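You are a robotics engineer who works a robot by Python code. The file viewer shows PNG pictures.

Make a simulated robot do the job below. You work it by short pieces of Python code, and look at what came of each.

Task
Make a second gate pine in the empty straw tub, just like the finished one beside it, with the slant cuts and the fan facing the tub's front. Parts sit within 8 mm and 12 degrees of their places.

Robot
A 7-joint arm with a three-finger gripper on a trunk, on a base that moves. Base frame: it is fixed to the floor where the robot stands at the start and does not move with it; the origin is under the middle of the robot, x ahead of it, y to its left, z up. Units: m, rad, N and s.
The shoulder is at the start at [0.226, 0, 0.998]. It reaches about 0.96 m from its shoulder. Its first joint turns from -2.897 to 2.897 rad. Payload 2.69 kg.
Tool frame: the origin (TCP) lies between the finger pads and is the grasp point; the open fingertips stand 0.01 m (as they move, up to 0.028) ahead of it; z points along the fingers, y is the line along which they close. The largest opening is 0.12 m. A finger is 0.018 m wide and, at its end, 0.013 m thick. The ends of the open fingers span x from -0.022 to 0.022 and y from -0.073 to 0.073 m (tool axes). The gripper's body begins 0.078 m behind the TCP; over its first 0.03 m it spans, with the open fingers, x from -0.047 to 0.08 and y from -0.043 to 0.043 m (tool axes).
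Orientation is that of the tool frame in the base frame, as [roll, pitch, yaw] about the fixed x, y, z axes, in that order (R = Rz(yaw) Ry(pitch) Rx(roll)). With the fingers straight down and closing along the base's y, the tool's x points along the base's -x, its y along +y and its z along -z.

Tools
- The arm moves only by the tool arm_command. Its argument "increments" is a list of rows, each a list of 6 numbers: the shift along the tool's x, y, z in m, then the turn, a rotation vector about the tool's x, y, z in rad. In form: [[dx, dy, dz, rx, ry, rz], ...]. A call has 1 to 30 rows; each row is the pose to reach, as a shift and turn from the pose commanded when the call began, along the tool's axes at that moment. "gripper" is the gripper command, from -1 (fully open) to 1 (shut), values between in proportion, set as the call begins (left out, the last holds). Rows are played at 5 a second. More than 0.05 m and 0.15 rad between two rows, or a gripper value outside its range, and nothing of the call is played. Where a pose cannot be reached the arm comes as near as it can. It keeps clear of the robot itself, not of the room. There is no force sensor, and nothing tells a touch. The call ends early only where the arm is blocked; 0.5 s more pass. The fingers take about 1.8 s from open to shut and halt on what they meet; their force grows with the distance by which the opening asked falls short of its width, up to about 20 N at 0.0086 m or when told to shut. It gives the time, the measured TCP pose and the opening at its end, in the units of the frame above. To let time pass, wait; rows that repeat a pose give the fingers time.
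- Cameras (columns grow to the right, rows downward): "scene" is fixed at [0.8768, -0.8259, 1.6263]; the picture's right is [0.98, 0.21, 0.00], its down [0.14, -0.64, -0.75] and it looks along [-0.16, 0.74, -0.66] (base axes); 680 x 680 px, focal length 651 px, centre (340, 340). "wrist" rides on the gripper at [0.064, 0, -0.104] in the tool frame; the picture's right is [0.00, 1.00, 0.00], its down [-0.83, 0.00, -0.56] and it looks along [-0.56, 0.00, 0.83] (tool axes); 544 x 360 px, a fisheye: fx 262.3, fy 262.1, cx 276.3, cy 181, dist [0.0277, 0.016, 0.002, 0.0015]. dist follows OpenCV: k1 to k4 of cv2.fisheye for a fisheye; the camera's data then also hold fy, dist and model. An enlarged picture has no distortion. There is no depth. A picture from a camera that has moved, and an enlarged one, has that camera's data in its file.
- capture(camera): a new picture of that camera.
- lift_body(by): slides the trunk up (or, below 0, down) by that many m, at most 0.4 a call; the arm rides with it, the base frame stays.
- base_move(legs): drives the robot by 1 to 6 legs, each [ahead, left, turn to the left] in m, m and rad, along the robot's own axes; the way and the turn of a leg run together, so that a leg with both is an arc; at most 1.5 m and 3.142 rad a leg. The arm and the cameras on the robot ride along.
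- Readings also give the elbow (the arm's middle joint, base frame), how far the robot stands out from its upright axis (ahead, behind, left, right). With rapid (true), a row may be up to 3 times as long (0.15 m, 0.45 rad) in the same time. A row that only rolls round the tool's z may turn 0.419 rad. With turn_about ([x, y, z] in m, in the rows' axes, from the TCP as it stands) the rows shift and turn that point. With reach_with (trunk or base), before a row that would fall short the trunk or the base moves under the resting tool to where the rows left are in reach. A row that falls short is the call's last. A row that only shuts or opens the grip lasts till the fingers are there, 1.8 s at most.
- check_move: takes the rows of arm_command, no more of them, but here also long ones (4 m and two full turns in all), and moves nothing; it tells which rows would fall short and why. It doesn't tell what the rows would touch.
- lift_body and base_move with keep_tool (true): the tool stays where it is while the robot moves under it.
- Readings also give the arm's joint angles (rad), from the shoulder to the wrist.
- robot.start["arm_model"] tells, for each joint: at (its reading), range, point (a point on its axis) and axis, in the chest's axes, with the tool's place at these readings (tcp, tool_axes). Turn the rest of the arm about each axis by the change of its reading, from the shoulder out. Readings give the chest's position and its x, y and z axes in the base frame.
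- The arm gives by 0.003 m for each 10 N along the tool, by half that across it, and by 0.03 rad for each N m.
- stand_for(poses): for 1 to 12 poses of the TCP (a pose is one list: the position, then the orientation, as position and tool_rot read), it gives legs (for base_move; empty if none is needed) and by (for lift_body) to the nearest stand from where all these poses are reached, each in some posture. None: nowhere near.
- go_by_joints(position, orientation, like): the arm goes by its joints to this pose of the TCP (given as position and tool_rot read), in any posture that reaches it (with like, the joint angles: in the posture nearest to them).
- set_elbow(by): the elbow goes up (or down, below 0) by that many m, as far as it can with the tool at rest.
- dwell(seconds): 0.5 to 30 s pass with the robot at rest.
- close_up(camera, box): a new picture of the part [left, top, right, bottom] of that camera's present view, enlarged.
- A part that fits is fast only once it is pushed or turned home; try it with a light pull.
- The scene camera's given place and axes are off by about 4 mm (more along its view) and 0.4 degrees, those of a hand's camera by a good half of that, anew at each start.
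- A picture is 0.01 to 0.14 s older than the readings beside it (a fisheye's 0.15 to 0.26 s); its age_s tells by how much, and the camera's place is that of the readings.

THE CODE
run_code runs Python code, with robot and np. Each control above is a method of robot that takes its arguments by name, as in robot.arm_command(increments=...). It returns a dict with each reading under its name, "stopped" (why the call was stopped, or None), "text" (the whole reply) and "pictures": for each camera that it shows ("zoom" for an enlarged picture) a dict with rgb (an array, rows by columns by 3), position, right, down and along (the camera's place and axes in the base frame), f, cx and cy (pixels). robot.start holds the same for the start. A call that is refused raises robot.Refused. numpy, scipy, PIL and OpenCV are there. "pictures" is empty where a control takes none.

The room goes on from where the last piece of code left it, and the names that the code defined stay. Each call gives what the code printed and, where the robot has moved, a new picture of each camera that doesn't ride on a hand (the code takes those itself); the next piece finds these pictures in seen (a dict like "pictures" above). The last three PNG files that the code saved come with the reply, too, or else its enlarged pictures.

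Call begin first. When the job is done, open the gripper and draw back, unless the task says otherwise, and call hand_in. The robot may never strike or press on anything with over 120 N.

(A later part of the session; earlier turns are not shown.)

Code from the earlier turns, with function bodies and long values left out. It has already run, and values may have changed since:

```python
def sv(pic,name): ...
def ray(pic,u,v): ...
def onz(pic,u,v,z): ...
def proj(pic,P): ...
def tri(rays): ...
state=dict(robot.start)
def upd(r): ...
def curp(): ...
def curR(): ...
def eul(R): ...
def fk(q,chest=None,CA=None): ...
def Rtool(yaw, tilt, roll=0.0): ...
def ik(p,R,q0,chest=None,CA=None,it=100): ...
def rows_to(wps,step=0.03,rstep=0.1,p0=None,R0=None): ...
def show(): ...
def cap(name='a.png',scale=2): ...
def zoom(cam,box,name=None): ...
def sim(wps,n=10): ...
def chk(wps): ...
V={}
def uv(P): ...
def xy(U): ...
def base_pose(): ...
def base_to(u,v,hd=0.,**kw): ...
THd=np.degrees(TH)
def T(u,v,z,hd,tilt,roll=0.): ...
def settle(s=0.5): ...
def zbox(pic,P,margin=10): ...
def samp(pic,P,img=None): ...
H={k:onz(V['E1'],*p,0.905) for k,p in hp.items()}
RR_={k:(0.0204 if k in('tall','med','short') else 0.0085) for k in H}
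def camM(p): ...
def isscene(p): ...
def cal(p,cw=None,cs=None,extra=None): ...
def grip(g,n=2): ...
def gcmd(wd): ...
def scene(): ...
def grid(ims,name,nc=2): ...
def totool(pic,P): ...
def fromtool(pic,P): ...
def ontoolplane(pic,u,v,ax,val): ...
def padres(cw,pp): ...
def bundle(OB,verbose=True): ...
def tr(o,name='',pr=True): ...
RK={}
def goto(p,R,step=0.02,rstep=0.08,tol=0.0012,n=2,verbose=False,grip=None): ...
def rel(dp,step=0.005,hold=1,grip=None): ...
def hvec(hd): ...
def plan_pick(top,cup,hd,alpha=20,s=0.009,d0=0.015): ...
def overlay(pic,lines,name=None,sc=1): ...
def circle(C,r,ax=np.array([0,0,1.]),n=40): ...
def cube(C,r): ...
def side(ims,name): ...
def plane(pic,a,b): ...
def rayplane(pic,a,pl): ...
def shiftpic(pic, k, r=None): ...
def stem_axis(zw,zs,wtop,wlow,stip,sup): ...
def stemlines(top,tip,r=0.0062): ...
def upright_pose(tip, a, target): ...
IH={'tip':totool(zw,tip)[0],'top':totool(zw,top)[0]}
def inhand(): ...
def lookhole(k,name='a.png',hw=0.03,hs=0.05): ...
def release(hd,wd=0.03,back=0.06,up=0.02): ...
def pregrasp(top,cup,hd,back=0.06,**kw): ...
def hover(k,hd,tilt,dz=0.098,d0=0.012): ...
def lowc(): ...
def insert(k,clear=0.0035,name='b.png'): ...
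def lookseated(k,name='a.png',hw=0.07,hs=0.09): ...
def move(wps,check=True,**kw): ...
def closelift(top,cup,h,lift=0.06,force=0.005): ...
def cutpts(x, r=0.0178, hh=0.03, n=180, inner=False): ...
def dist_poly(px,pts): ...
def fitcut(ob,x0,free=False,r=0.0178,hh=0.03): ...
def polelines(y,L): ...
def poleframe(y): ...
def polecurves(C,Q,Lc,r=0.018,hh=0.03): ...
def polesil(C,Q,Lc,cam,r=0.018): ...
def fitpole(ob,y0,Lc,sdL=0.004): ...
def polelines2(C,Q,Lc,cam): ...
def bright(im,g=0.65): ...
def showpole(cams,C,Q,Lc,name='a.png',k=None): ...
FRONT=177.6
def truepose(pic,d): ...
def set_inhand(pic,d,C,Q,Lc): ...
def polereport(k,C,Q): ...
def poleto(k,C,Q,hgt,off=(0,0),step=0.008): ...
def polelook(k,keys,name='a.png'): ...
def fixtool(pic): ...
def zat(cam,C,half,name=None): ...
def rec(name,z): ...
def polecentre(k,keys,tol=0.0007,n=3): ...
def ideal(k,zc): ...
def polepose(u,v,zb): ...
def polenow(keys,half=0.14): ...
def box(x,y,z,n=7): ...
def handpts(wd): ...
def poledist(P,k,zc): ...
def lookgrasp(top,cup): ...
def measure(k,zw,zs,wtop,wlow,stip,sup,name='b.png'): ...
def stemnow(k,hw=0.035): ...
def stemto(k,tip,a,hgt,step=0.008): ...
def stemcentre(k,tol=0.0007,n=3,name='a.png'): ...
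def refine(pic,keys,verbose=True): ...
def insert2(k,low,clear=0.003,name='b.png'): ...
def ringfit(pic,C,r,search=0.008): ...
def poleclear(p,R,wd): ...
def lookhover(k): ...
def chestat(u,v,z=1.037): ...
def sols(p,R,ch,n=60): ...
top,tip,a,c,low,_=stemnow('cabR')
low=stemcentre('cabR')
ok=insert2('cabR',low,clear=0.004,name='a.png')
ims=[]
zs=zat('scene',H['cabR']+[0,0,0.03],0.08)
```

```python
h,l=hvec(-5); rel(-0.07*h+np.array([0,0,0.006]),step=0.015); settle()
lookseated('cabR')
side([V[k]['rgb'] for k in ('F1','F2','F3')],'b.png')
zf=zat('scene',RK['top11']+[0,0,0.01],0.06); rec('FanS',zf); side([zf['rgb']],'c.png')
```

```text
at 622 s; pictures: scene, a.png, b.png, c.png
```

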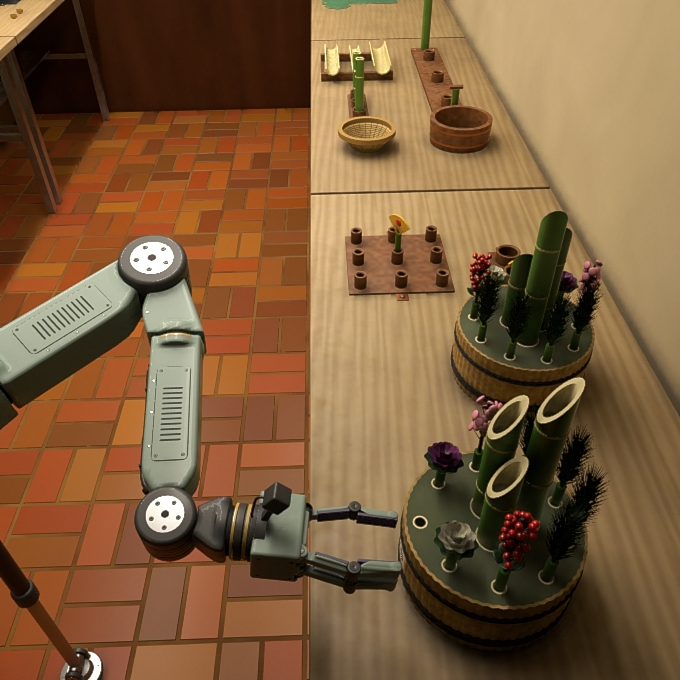

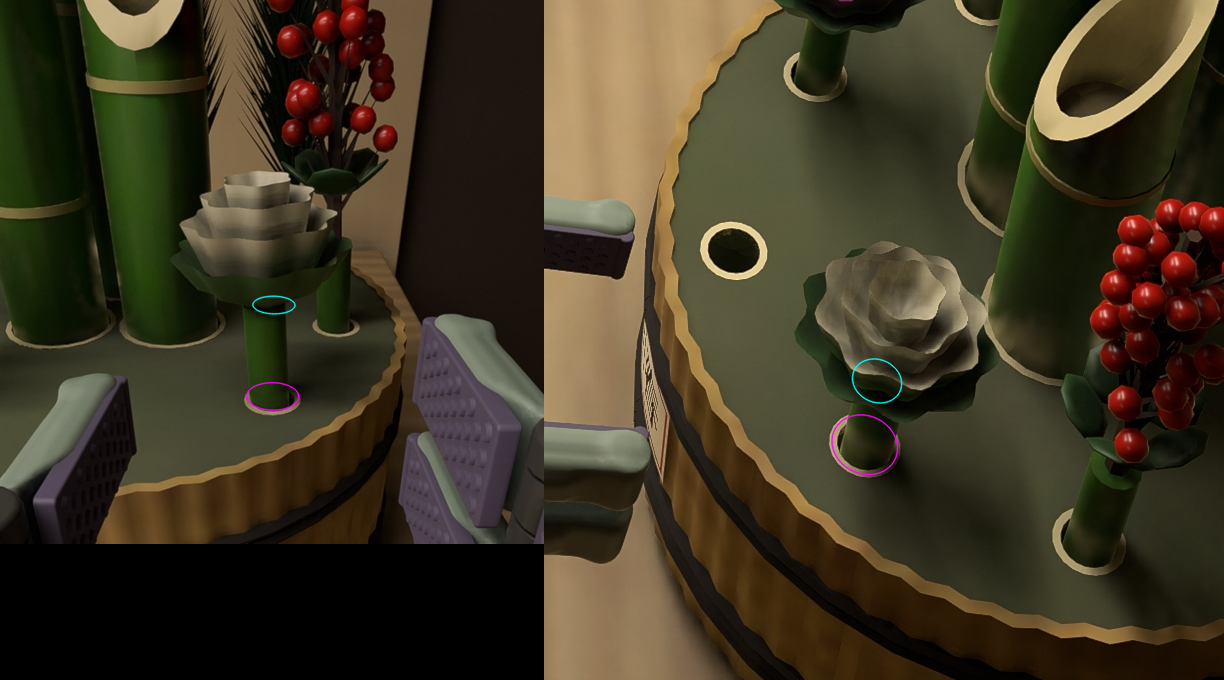

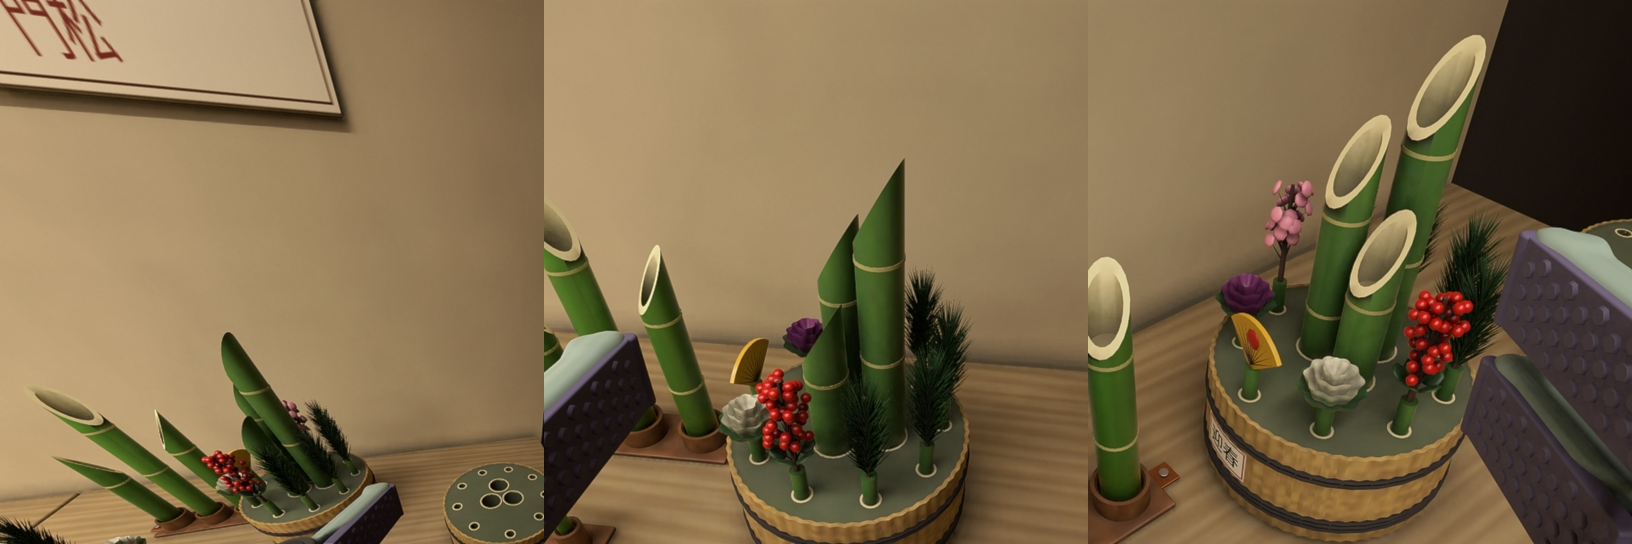

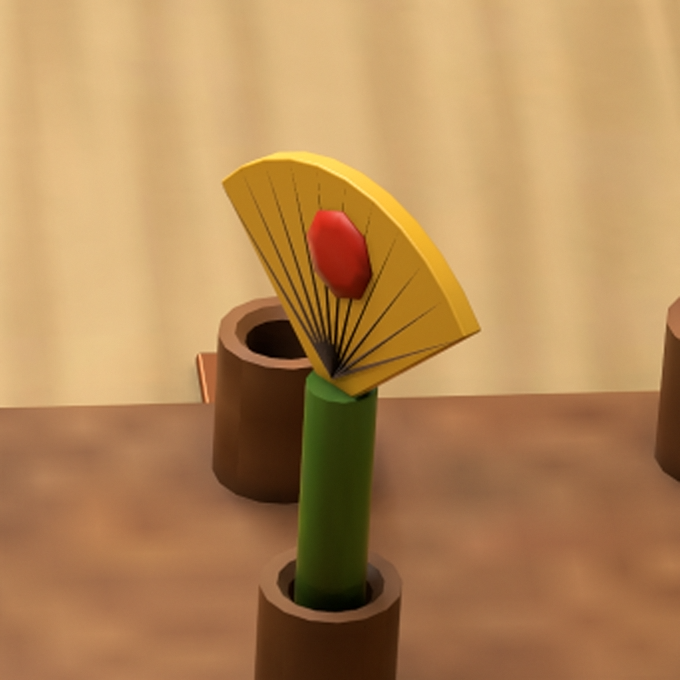

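```python
fL=tr([('FanS',228,181),('FanB',170,161),('B0f',766-544,113)],'a?'); 
fa=tr([('FanS',228,181),('FanB',317,375),('B0f',852-544,279)],'fanL'); 
fb=tr([('FanS',471,334),('FanB',168,161),('B0f',768-544,110)],'fanR')
d=uv(fb-fa); print('blade dir',np.degrees(np.arctan2(d[1],d[0])))
print(uv(curp()))
wps=[T(0.66,-0.58,1.08,0,15),T(0.62,-0.45,1.08,20,60),T(0.62,-0.40,1.06,45,90),T(0.62,-0.40,1.06,88,90),T(0.62,-0.40,1.06,125,90)]
sim(wps); chk(wps)
for wd in (0.005,0.03): print([poleclear(*T(0.7564,-0.5527,z,87.6,90),wd) for z in (0.98,1.0,1.03,1.06)])
```

```text
a? [0.812  0.1742 0.9183] [23.7 18.7  5.3]
fanL [0.791  0.1934 0.9037] [0.3 0.1 0.2]
fanR [0.8288 0.1405 0.9038] [1.2 0.9 0.3]
blade dir -54.518567886161
[ 0.695  -0.6047  0.9481]
[-1.0332  1.9302  1.2944  2.4483 -0.6873 -1.4229  1.4984] 0.0 [ 0.4011 -0.1329  1.1647]
[-1.1746  1.9551  1.0579  2.0415 -1.6418 -1.6898  1.8412] 0.0 [ 0.352  -0.1236  1.1801]
[-1.0969  1.9247  1.1932  1.6336 -1.9699 -1.9001  1.6799] 0.0 [ 0.3799 -0.1255  1.166 ]
[-1.1324  2.0177  1.2721  1.6333 -2.0502 -1.8109  0.9732] 0.0 [ 0.367  -0.1348  1.194 ]
[-1.1604  2.1106  1.3492  1.6332 -2.131  -1.7275  0.3762] 0.0 [ 0.3565 -0.1475  1.2207]
every row is in reach
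[[np.float64(46.4), np.float64(25.4), np.float64(66.6)], [np.float64(50.8), np.float64(35.6), np.float64(66.6)], [np.float64(51.2), np.float64(46.4), np.float64(66.6)], [np.float64(60.4), np.float64(51.3), np.float64(76.6)]]
[[np.float64(34.7), np.float64(25.4), np.float64(66.6)], [np.float64(38.7), np.float64(32.0), np.float64(66.6)], [np.float64(38.7), np.float64(34.8), np.float64(66.6)], [np.float64(49.7), np.float64(38.8), np.float64(73.7)]]
at 622 s; pictures: scene
```

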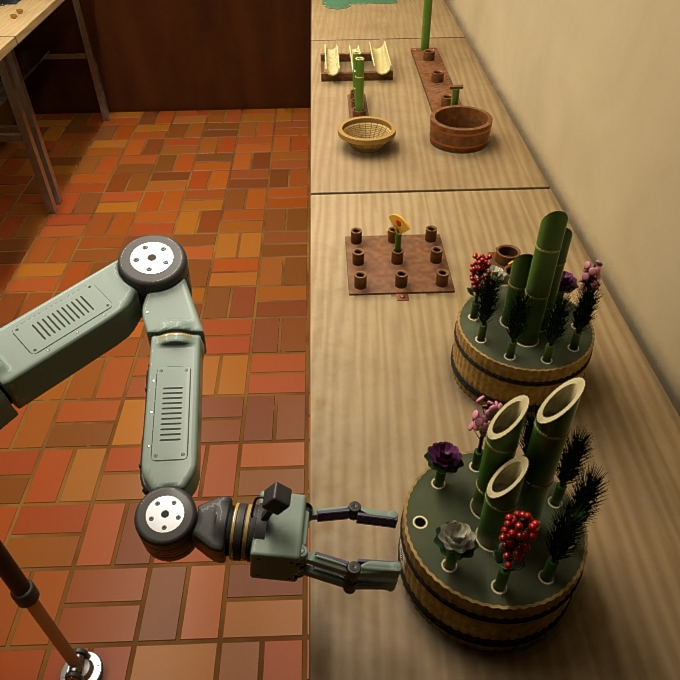

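```python
move([T(0.66,-0.58,1.04,0,12),T(0.62,-0.45,1.06,20,60),T(0.62,-0.42,1.04,45,90),T(0.62,-0.42,1.04,88,90),T(0.62,-0.42,1.04,125.5,90)],step=0.03,rstep=0.12,verbose=False,grip=gcmd(0.035)); show()
base_to(0.0,0.15); settle(); print(uv(curp()))
Rf=Rtool(125.5+THd,90); cF=(fa+fb)/2; print(uv(cF),uv(RK['top11']))
pf=np.r_[cF[:2],0.985]
sim([(pf,Rf),(pf-[0,0,0.07],Rf)]); chk([(pf,Rf),(pf-[0,0,0.07],Rf)])
goto(pf,Rf,step=0.02); settle(); show()
zw=zat('wrist',RK['top11']+[0,0,0.005],0.06); rec('FanT',zw); zs=zat('scene',RK['top11']+[0,0,0.04],0.11)
side([zw['rgb'],zs['rgb']],'a.png')
```

```text
t 628.8 p [ 0.704  -0.2554  1.0405] rot [-3.141 -0.002  2.44 ] open 0.0349 q [-1.114  2.012  1.3    1.691 -2.051 -1.763  0.262] elbow [0.3724, -0.1363, 1.1928] base [0.0521, -0.4993, 0.247]
base uv [-0.      0.1406  0.    ] -0.3318929621300129 stopped None
[0.6892 0.2126 1.0399]
[0.8099 0.167  0.9037] [0.8085 0.1658 0.8783]
[-0.7464  1.9313  1.5158  1.3066 -1.9076 -1.7131  0.3512] 0.0 [0.3999 0.4518 1.1578]
[-0.7708  1.8459  1.578   1.3981 -1.8433 -1.6107  0.3138] 0.0001 [0.3989 0.4657 1.1266]
every row is in reach
t 637.2 p [0.7445 0.3607 0.9845] rot [ 3.141 -0.002  2.435] open 0.0349 q [-0.74   1.92   1.506  1.299 -1.894 -1.724  0.353] elbow [0.4016, 0.4533, 1.1576] base [-0.0335, 0.1375, 0.241]
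at 637 s; pictures: scene, a.png
```

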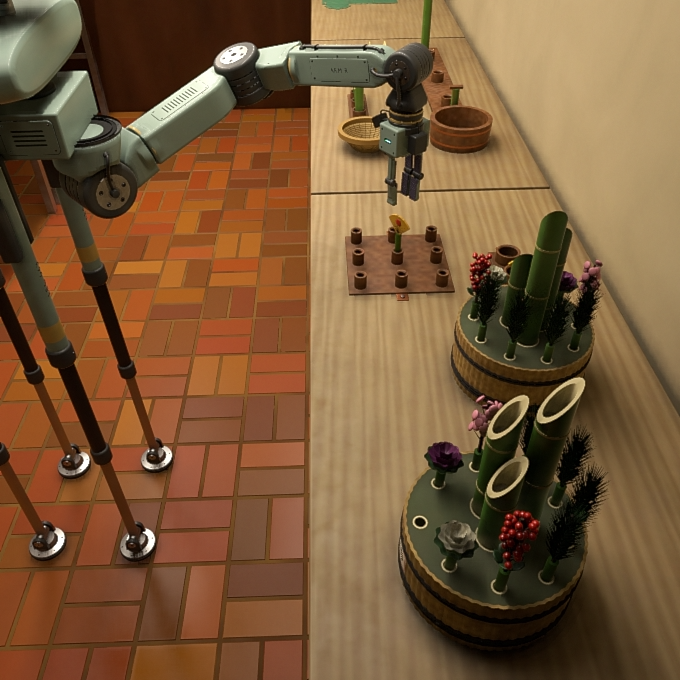

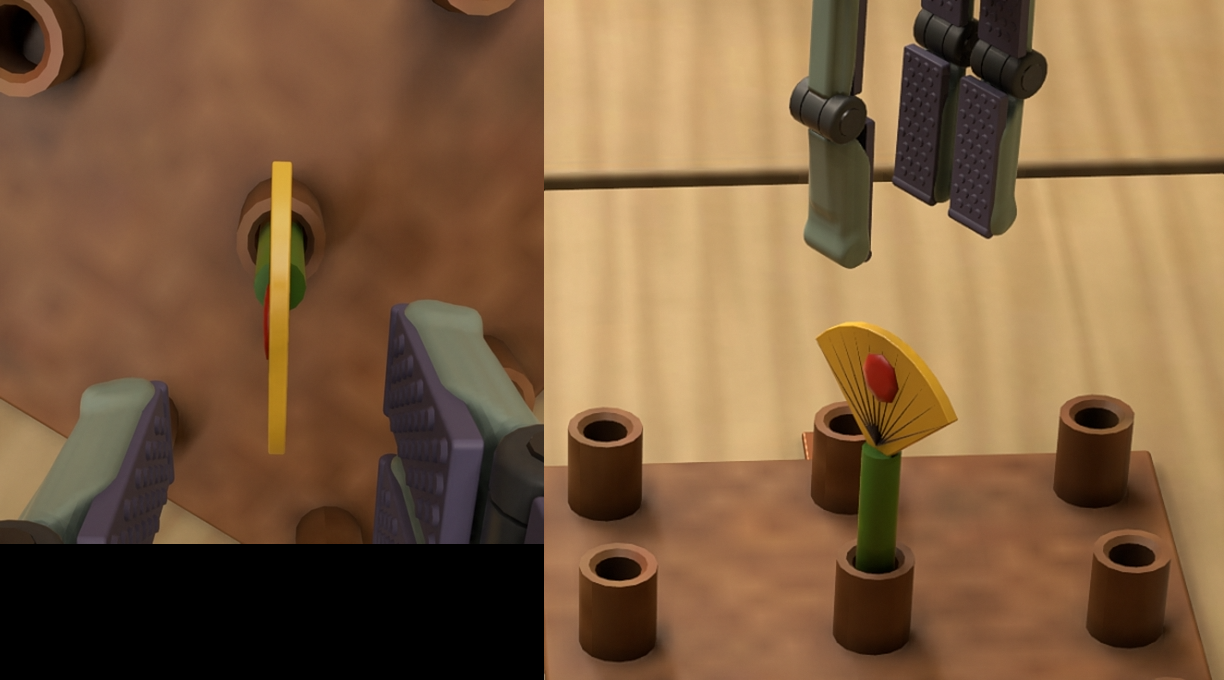

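```python
c=cal(V['FanT'])
def onz(c,px,py,z):
    o,d=ray(c,px,py); return o+d*(z-o[2])/d[2]
A=onz(c,282,162,0.9037);B=onz(c,276.5,454,0.9037)
print(uv(A),uv(B),np.linalg.norm(A-B),totool(V['FanT'],A),totool(V['FanT'],B))
d=uv(A-B); hdF=np.degrees(np.arctan2(d[1],d[0])); print(hdF)
cupF=onz(c,281,238,0.8355); print('cup',uv(cupF),totool(V['FanT'],cupF))
cF=(A+B)/2; Rf=Rtool(hdF+THd,90)
goto(np.r_[cF[:2],0.955],Rf,step=0.01); goto(np.r_[cF[:2],0.921],Rf,step=0.008); settle(); show()
grip(gcmd(0.018),n=3); settle()
zw=zat('wrist',np.r_[cF[:2],0.89],0.05); rec('FanU',zw); zs=zat('scene',RK['top11']+[0,0,0.01],0.07)
tl=[(fromtool(zw,[[0.04,0,0.017],[-0.04,0,0.017]]),(0,255,255))]
side([overlay(zw,tl),zs['rgb']],'a.png')
```

```text
[0.7905 0.1947 0.9037] [0.8274 0.1412 0.9037] 0.06501580039326976 [[0.0334 0.0005 0.0811]] [[-0.0316 -0.0004  0.0809]]
124.57055166309121
cup [0.8081 0.1693 0.8355] [[0.0022 0.0002 0.1492]]
t 641.3 p [0.7438 0.3607 0.9229] rot [-3.14  -0.002  2.418] open 0.0349 q [-0.766  1.855  1.567  1.382 -1.852 -1.63   0.342] elbow [0.3968, 0.4639, 1.1302] base [-0.0335, 0.1375, 0.241]
at 643 s; pictures: scene, a.png
```

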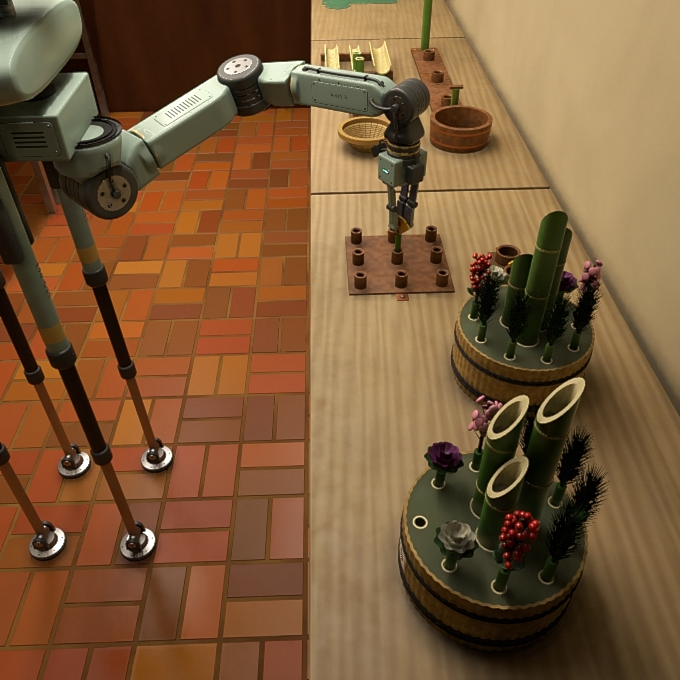

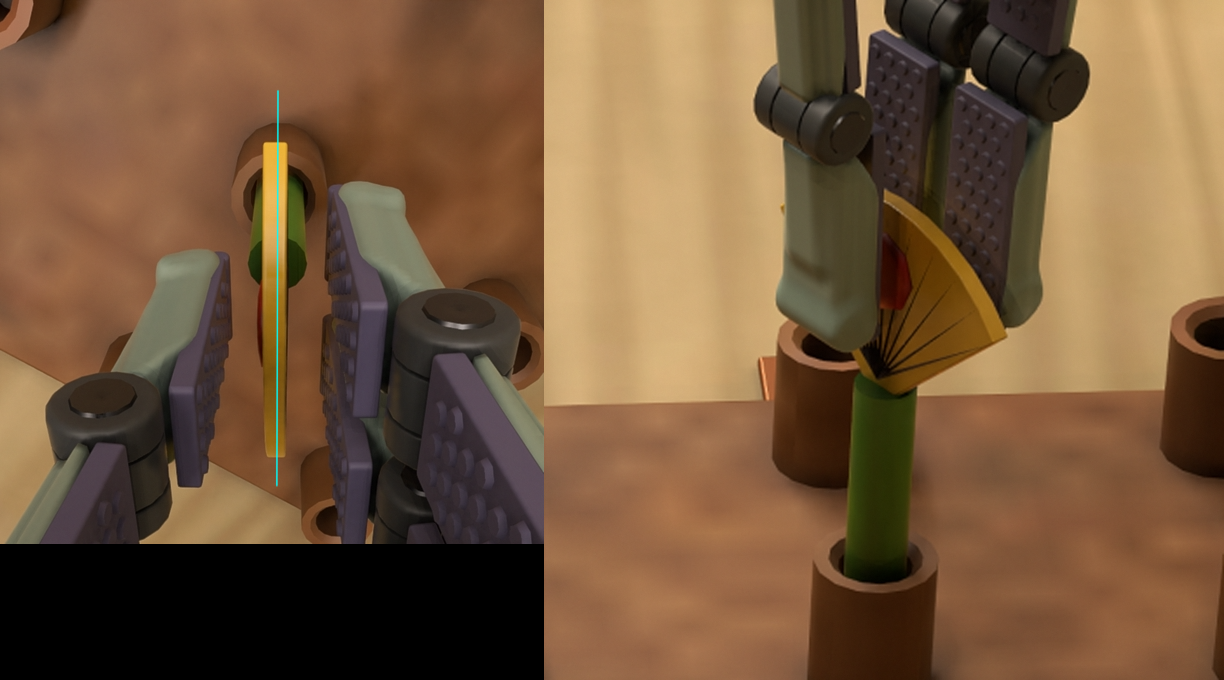

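```python
grip(gcmd(0.009),n=3); print(state['opening']); grip(gcmd(0.0005),n=4); settle(); print(state['opening'],gcmd(0.0005))
zw1=zat('wrist',np.r_[cF[:2],0.89],0.05)
rel([0,0,0.02],step=0.005,hold=1); settle(); print(state['opening'])
zw=zat('wrist',curp()-[0,0,0.05],0.055); zs=zat('scene',curp()-[0,0,0.05],0.08)
side([zw1['rgb'],zw['rgb'],zs['rgb']],'a.png')
```

```text
0.0079
0.0054 0.9916666666666667
0.0054
at 648 s; pictures: scene, a.png
```

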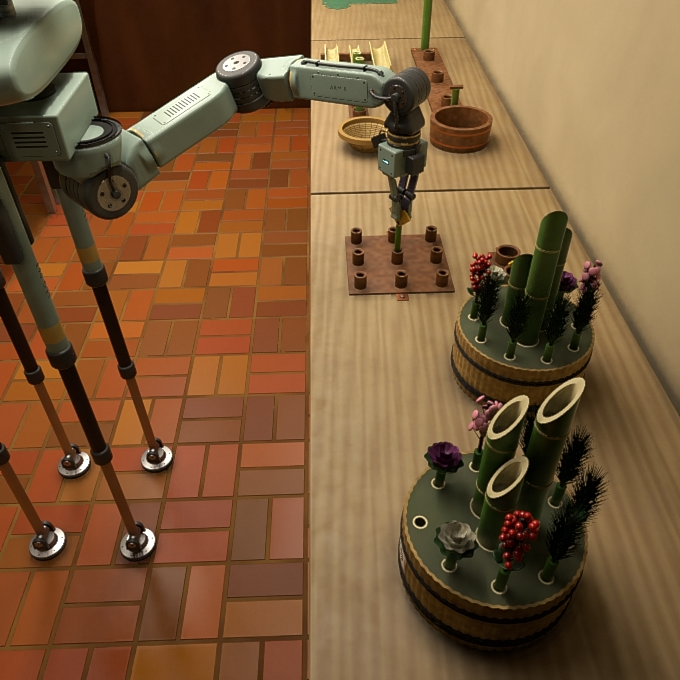

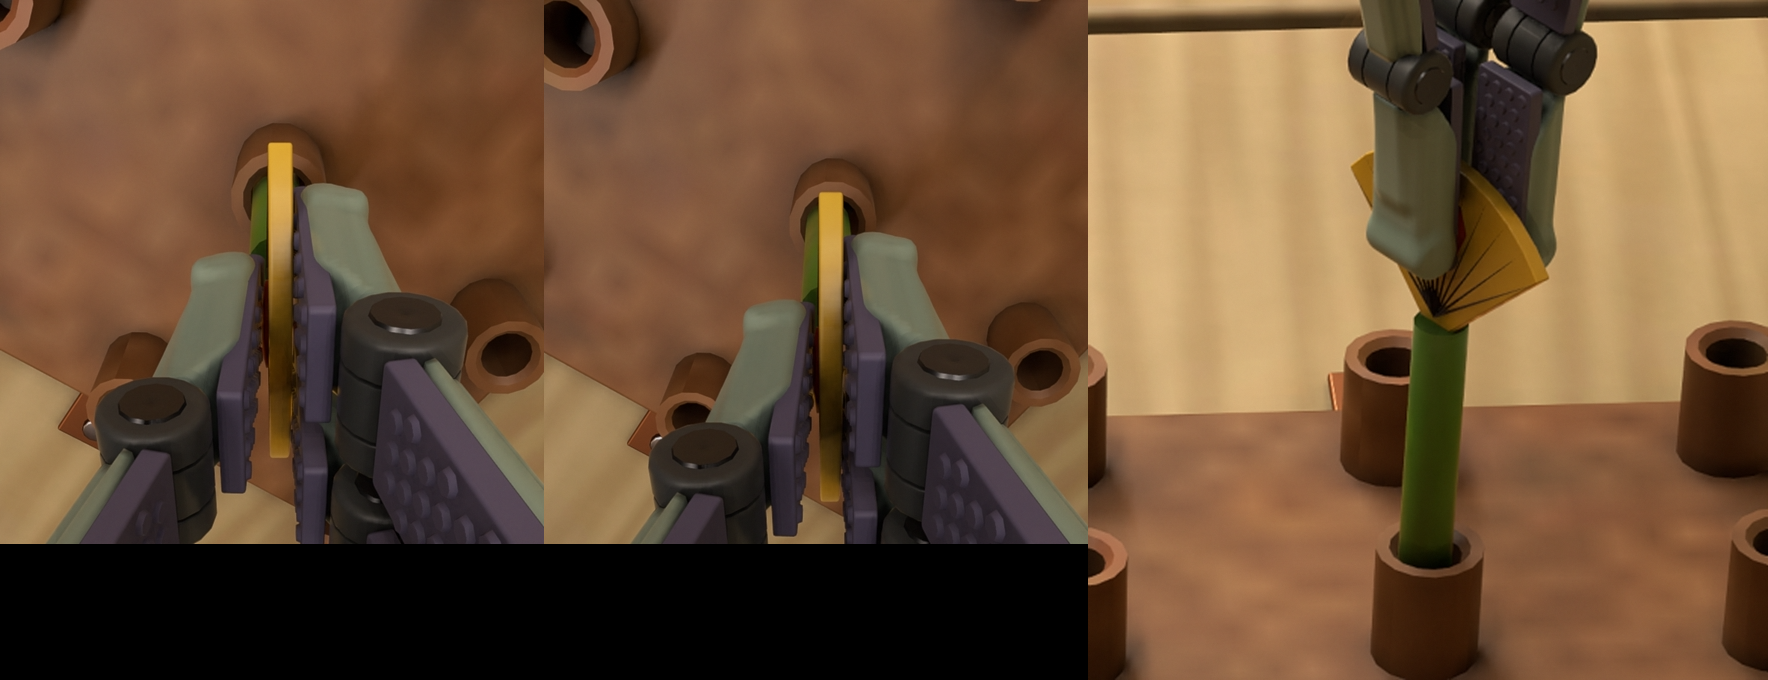

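```python
rel([0,0,0.03],step=0.008,hold=0)
move([(curp()+[0,0,0.06],curR()),T(0.66,0.13,1.07,FRONT-90,90)],step=0.02,rstep=0.06,verbose=False); show(); print(FRONT)
base_to(0.0,-0.50); settle(); print(uv(curp()),state['opening'])
Rp=Rtool(FRONT-90+THd,90); ph=H['fan']+[0,0,0.025+0.115]
wps=[T(0.69,-0.553,1.06,FRONT-90,90),(ph,Rp)]
sim(wps+[(ph-[0,0,0.07],Rp)]); chk(wps+[(ph-[0,0,0.07],Rp)])
move(wps[:1],step=0.015,verbose=False); goto(ph,Rp,step=0.01); settle(); show()
zw=zat('wrist',H['fan']+[0,0,0.03],0.05); zs=zat('scene',H['fan']+[0,0,0.06],0.08)
side([bright(zw['rgb'],0.8),bright(zs['rgb'],0.8)],'a.png')
```

```text
t 652.6 p [0.6071 0.2867 1.0682] rot [ 3.139 -0.002  1.781] open 0.0054 q [-0.979  2.     1.175  1.756 -2.08  -1.841  0.667] elbow [0.3264, 0.4828, 1.1894] base [-0.0335, 0.1375, 0.241]
177.6
base uv [ 0.0021 -0.4922  0.    ] 0.01133613474405975 stopped None
[ 0.6636 -0.4993  1.0688] 0.0054
[-0.8141  2.0165  1.2552  1.6672 -2.0595 -1.8103  0.6277] 0.0 [ 0.5277 -0.1574  1.1939]
[-0.6762  1.9941  1.3576  1.4271 -1.9729 -1.8233  0.7643] 0.0 [ 0.5659 -0.1819  1.1835]
[-0.7099  1.9063  1.4212  1.5513 -1.9074 -1.7184  0.721 ] 0.0001 [ 0.5656 -0.1641  1.1524]
every row is in reach
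t 663.0 p [ 0.8673 -0.3497  1.0531] rot [ 3.138 -0.002  1.781] open 0.0054 q [-0.679  1.995  1.354  1.431 -1.97  -1.826  0.759] elbow [0.5662, -0.182, 1.1842] base [0.1228, -0.4787, 0.244]
at 663 s; pictures: scene, a.png
```

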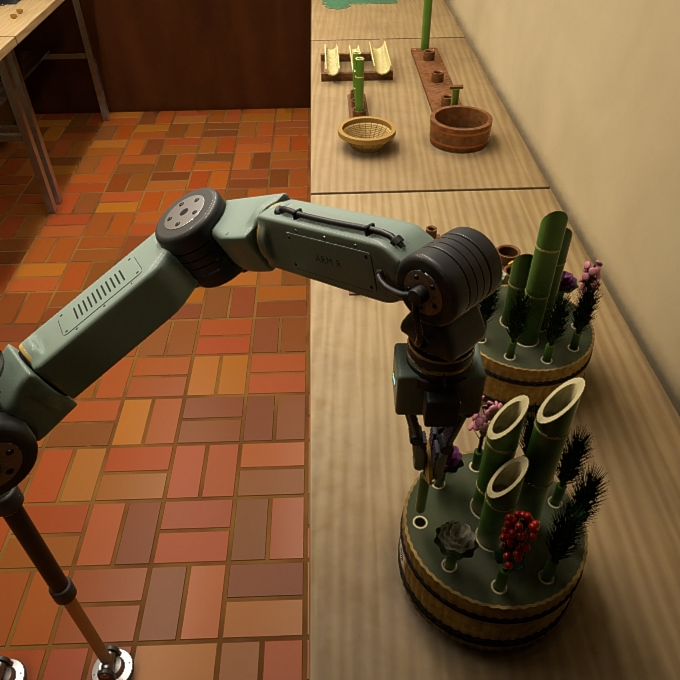

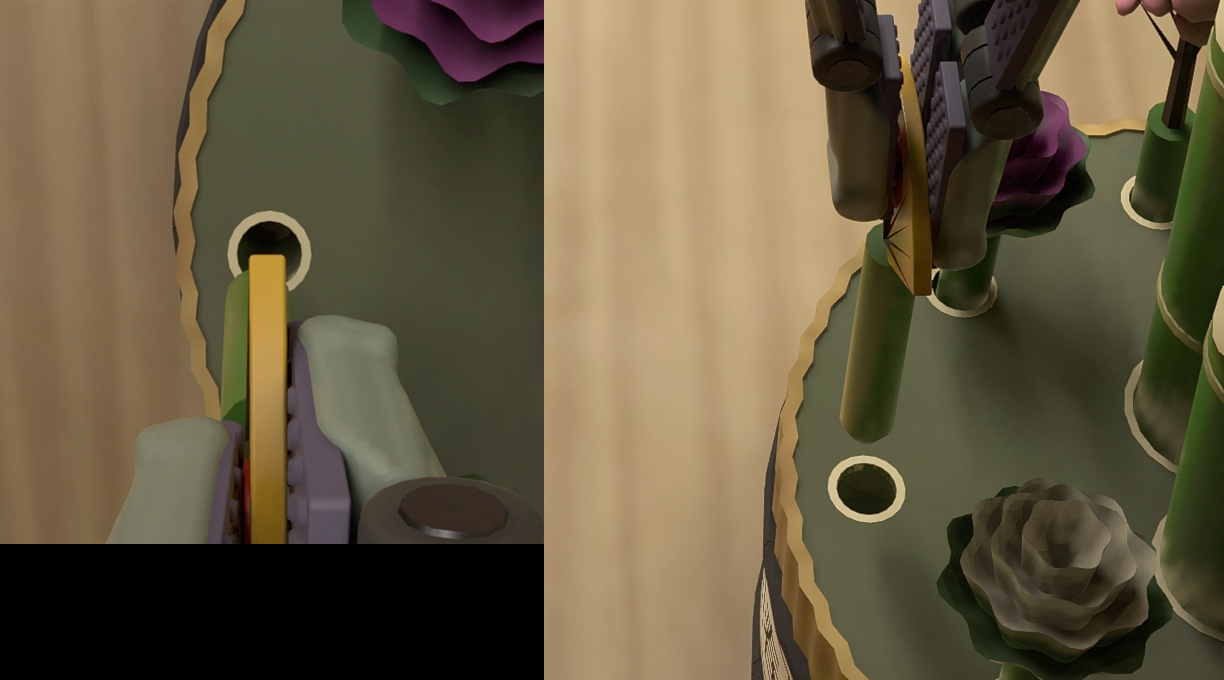

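```python
f,d=refine(zw,['fan']); cw_=f(zw); cs_=cal(zs); p,R=truepose(zw,d)
tip,e=tri([ray(cw_,259,290),ray(cs_,321,431)]); print('tip',uv(tip-H['fan'])*1000,e,R.T@(tip-p))
# stem top: on the scene ray at 72 mm above the tip
top=onz(cs_,345,243,tip[2]+0.072); print('top',uv(top-H['fan'])*1000,R.T@(top-p),proj(cw_,top))
print('scene hole',proj(cs_,H['fan']),'a',np.degrees(uv((top-tip)/0.072)))
IH['tip']=R.T@(tip-p);IH['top']=R.T@(top-p)
L=stemlines(top,tip)+[(circle(H['fan'],RR_['fan']),(255,0,255))]
side([overlay(cw_,L),overlay(cs_,L)],'a.png')
```

```text
rings ['fan'] delta [ 0.5  0.3 -0.   0.1 -0.3  0. ] cost 0.2
tip [-1.9801 -0.6277 24.6454] [2.0640595759766585e-05, 2.0640595759880992e-05] [-0.0011 -0.0016  0.117 ]
top [-1.8724 -0.6978 96.6454] [-0.001  -0.0015  0.045 ] [[253.665  434.6968]]
scene hole [[321.7277 487.7637]] a [ 0.0857 -0.0558 57.2958]
at 663 s; pictures: a.png
```

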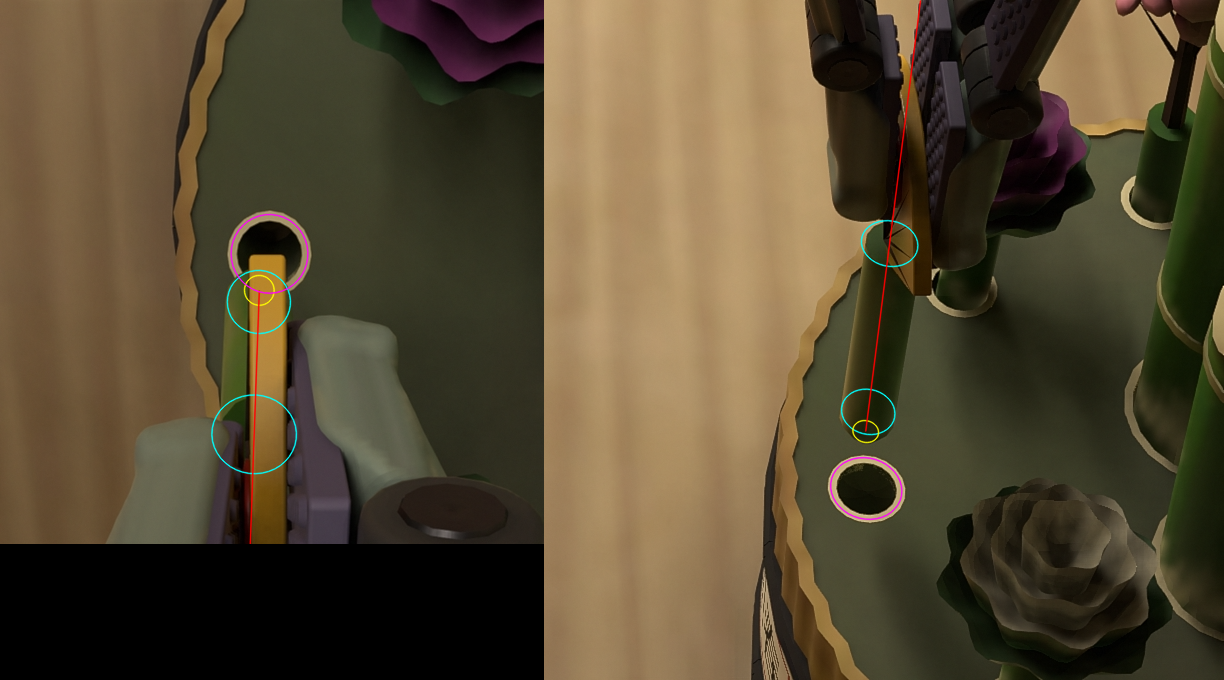

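```python
IH['top']=IH['top']+[0,0.0012,0]; top=p+R@IH['top']; a=(top-tip)/np.linalg.norm(top-tip)
pp,RR=upright_pose(tip,a,H['fan']+[0,0,0.005]); goto(pp,RR,step=0.006,rstep=0.02); settle(); show()
def fanlook(name='a.png'):
    z=zat('wrist',H['fan']+[0,0,0.01],0.03); f,d=refine(z,['fan']); p,R=truepose(z,d)
    top,tip=p+R@IH['top'],p+R@IH['tip']; print('tip-hole',np.round(uv(tip-H['fan'])*1000,1),np.degrees(uv((top-tip)/0.072))[:2])
    zs=zat('scene',H['fan']+[0,0,0.02],0.05); L=stemlines(top,tip)+[(circle(H['fan'],RR_['fan']),(255,0,255))]
    side([overlay(f(z),L),overlay(zs,L)],name); return top,tip
top,tip=fanlook()
```

```text
t 664.9 p [ 0.8678 -0.349   1.0327] rot [ 3.119 -0.003  1.78 ] open 0.0054 q [-0.702  1.963  1.358  1.489 -1.937 -1.785  0.738] elbow [0.563, -0.1727, 1.172] base [0.1228, -0.4787, 0.244]
rings ['fan'] delta [ 0.1 -1.7  0.5 -0.8 -0.1 -0. ] cost 1.7
tip-hole [0.3 0.4 3.7] [-0.1087 -0.1247]
at 665 s; pictures: scene, a.png
```

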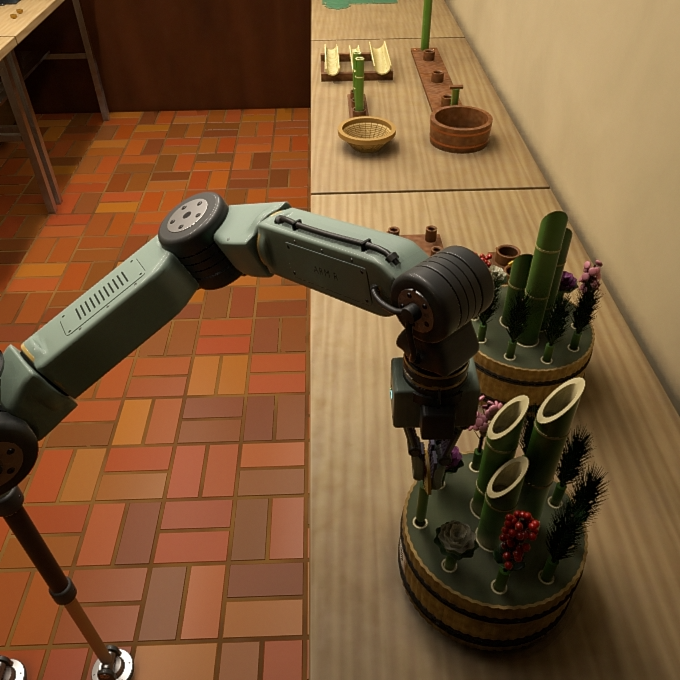

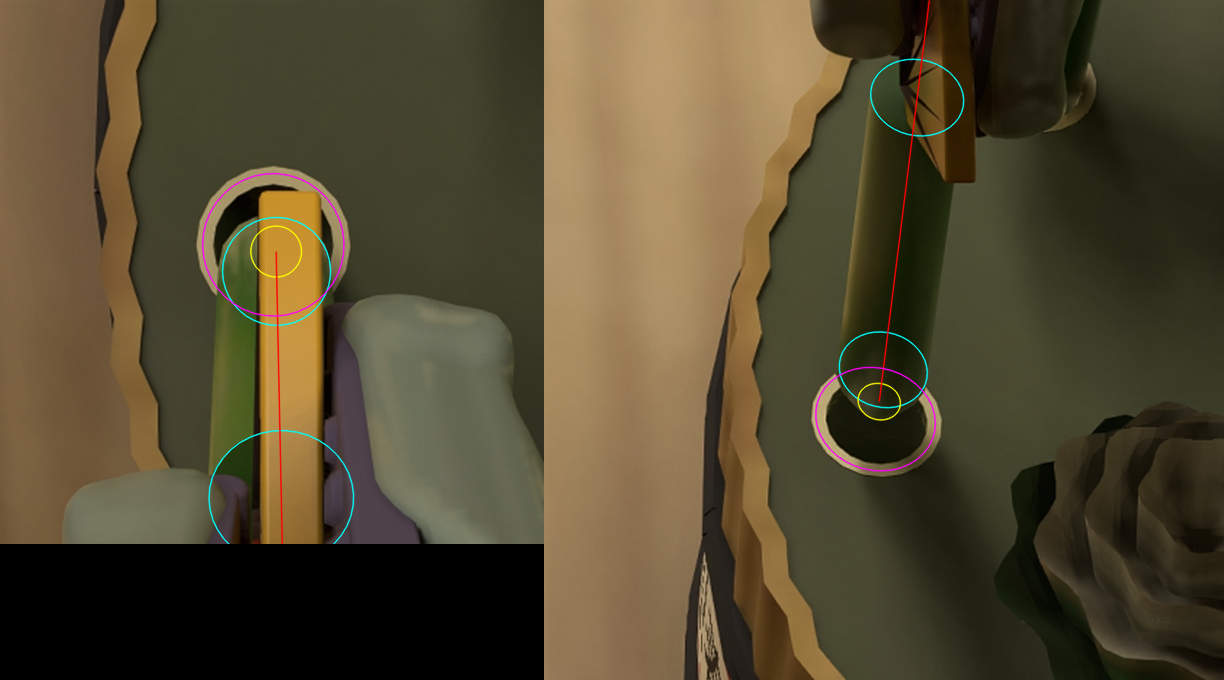

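```python
p0=curp().copy(); R0=curR().copy()
rel([0,0,-0.020],step=0.004,hold=2); settle(); show()
top,tip=fanlook()
```

```text
t 667.0 p [ 0.8671 -0.3496  1.0124] rot [ 3.119 -0.003  1.78 ] open 0.0054 q [-0.714  1.943  1.381  1.529 -1.923 -1.752  0.726] elbow [0.5622, -0.166, 1.1651] base [0.1228, -0.4787, 0.244]
rings ['fan'] delta [ 0.9  0.   0.1  0.  -0.4  0. ] cost 0.5
tip-hole [ -0.4   0.5 -15. ] [-0.1521 -0.1013]
at 667 s; pictures: scene, a.png
```

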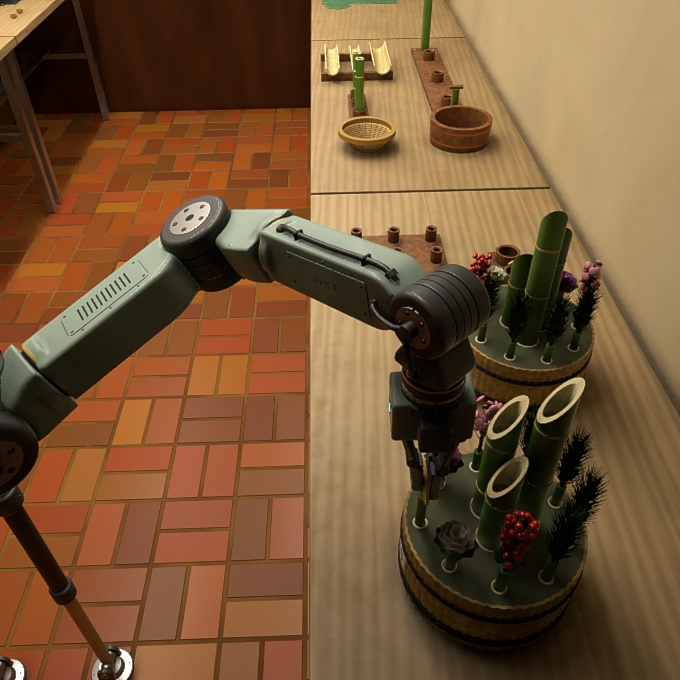

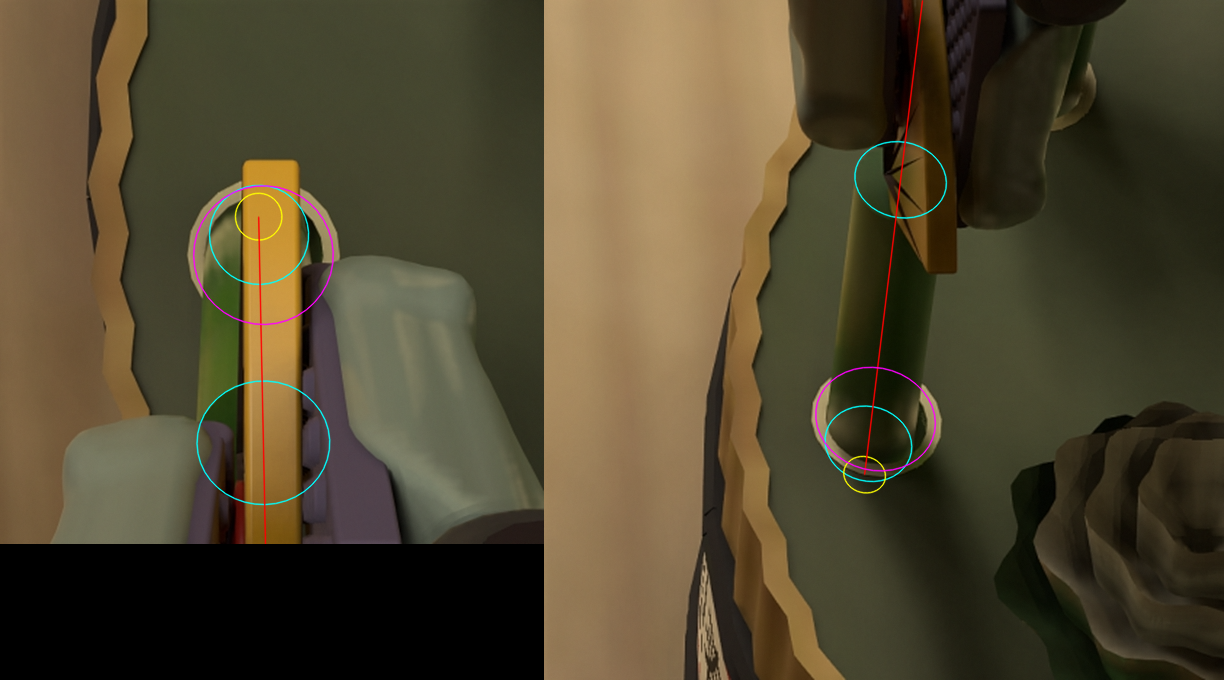

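```python
tgt=np.r_[p0[:2],0.9880]
move([(tgt,R0)],step=0.004,hold=2,verbose=False); settle(); show()
top,tip=fanlook()
zs=zat('scene',H['fan']+[0.02,0,0.08],0.12); side([bright(zs['rgb'],0.7)],'b.png')
```

```text
t 669.4 p [ 0.8681 -0.3491  0.9887] rot [ 3.119 -0.003  1.78 ] open 0.0054 q [-0.719  1.904  1.4    1.566 -1.89  -1.723  0.71 ] elbow [0.562, -0.1652, 1.154] base [0.1228, -0.4787, 0.244]
no rings
tip-hole [  1.1  -0.1 -42. ] [-0.1798 -0.0252]
at 669 s; pictures: scene, a.png, b.png
```

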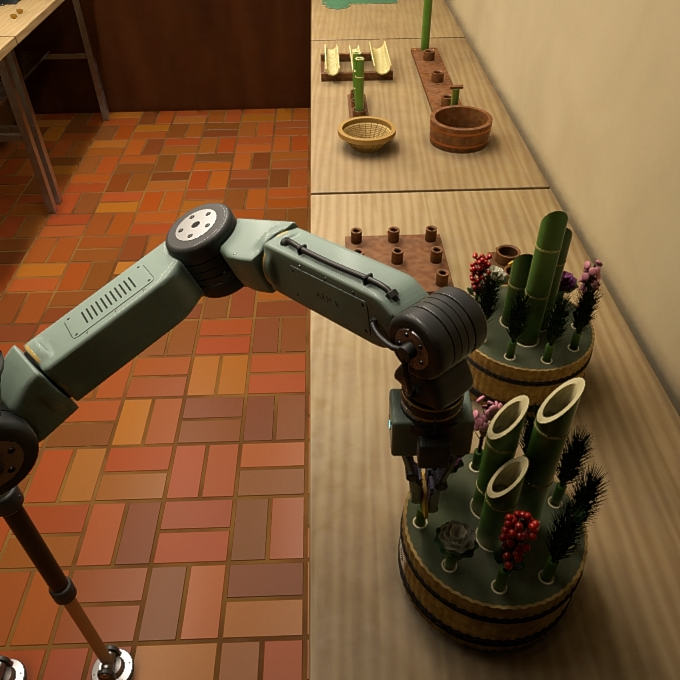

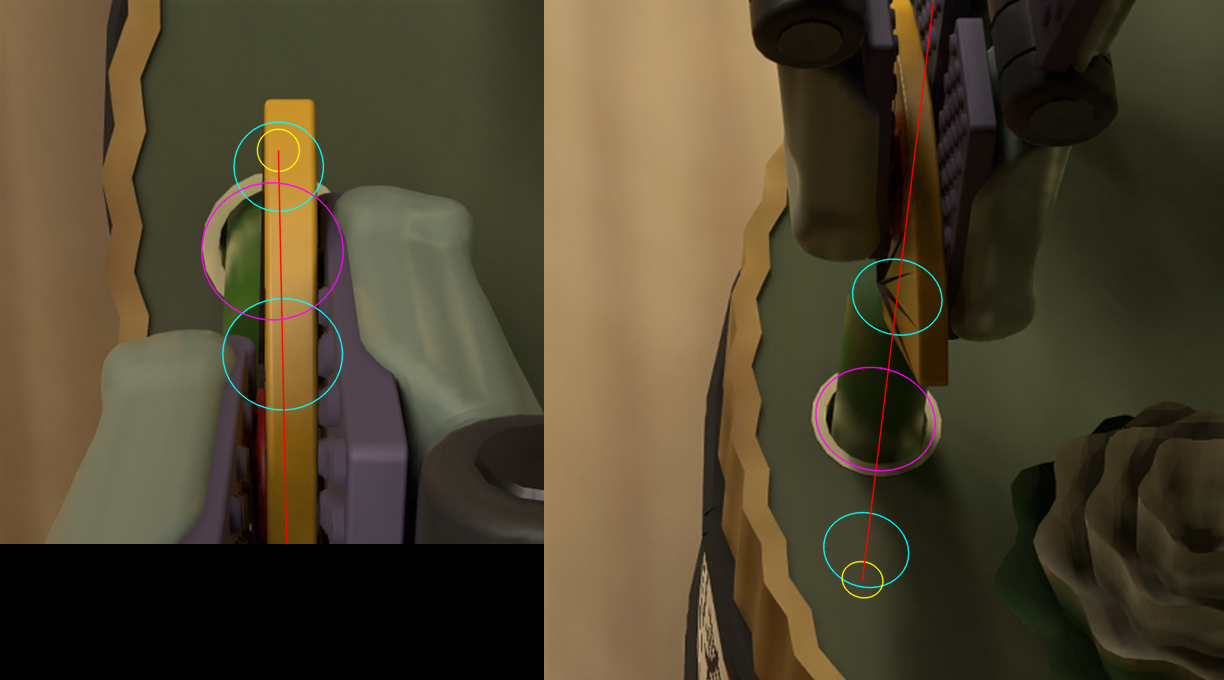

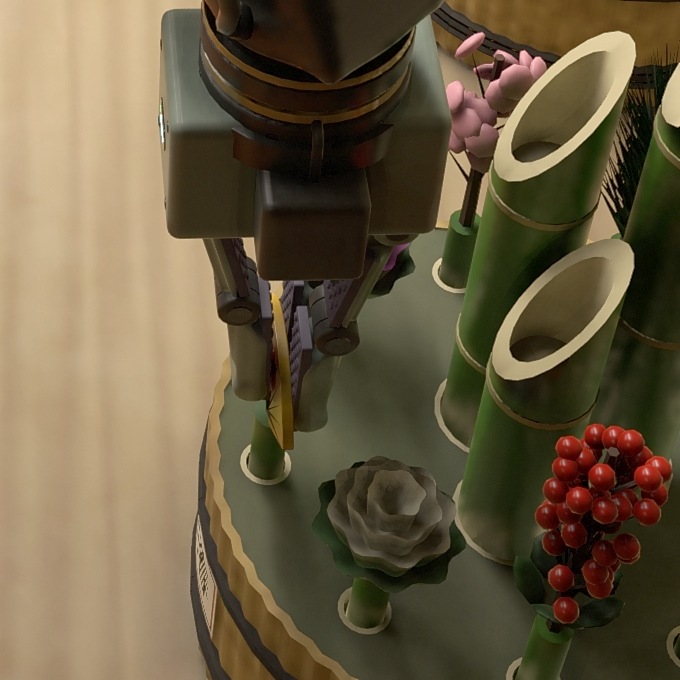

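```python
grip(gcmd(0.009),n=4); print(state['opening']); grip(gcmd(0.014),n=3); grip(gcmd(0.024),n=3); settle()
z1=zat('wrist',H['fan']+[0,0,0.05],0.05); s1=zat('scene',H['fan']+[0,0,0.03],0.06)
side([bright(z1['rgb'],0.8),bright(s1['rgb'],0.7)],'a.png'); show()
```

```text
0.0079
t 672.9 p [ 0.8681 -0.3492  0.9886] rot [ 3.119 -0.003  1.78 ] open 0.0239 q [-0.719  1.904  1.4    1.566 -1.89  -1.723  0.71 ] elbow [0.562, -0.1652, 1.154] base [0.1228, -0.4787, 0.244]
at 673 s; pictures: scene, a.png
```

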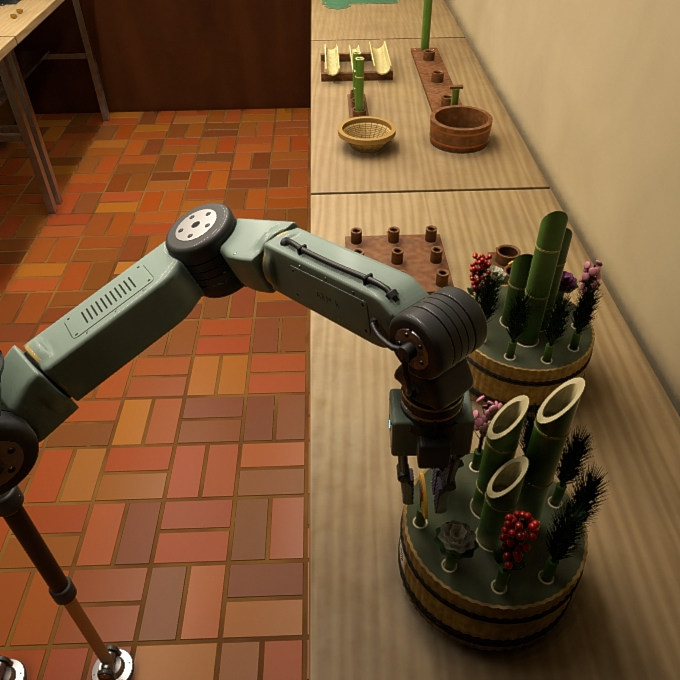

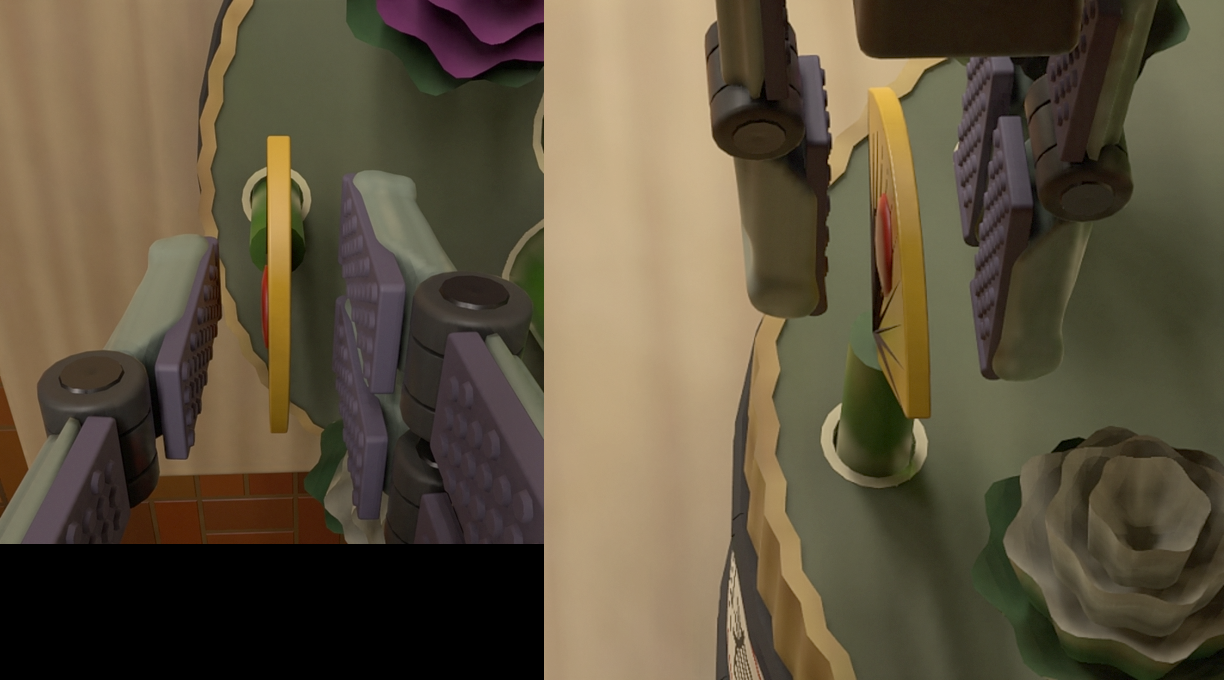

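```python
rel([0,0,0.06],step=0.01); settle()
z1=zat('wrist',H['fan']+[0,0,0.04],0.08); s1=zat('scene',H['fan']+[0,0,0.04],0.06); rec('FanW',z1); rec('FanX',s1)
side([bright(z1['rgb'],0.8),bright(s1['rgb'],0.7)],'a.png'); show()
```

```text
t 675.0 p [ 0.8684 -0.3477  1.0466] rot [ 3.119 -0.003  1.78 ] open 0.0239 q [-0.693  1.986  1.353  1.457 -1.955 -1.803  0.752] elbow [0.5655, -0.177, 1.1827] base [0.1228, -0.4787, 0.244]
at 675 s; pictures: scene, a.png
```

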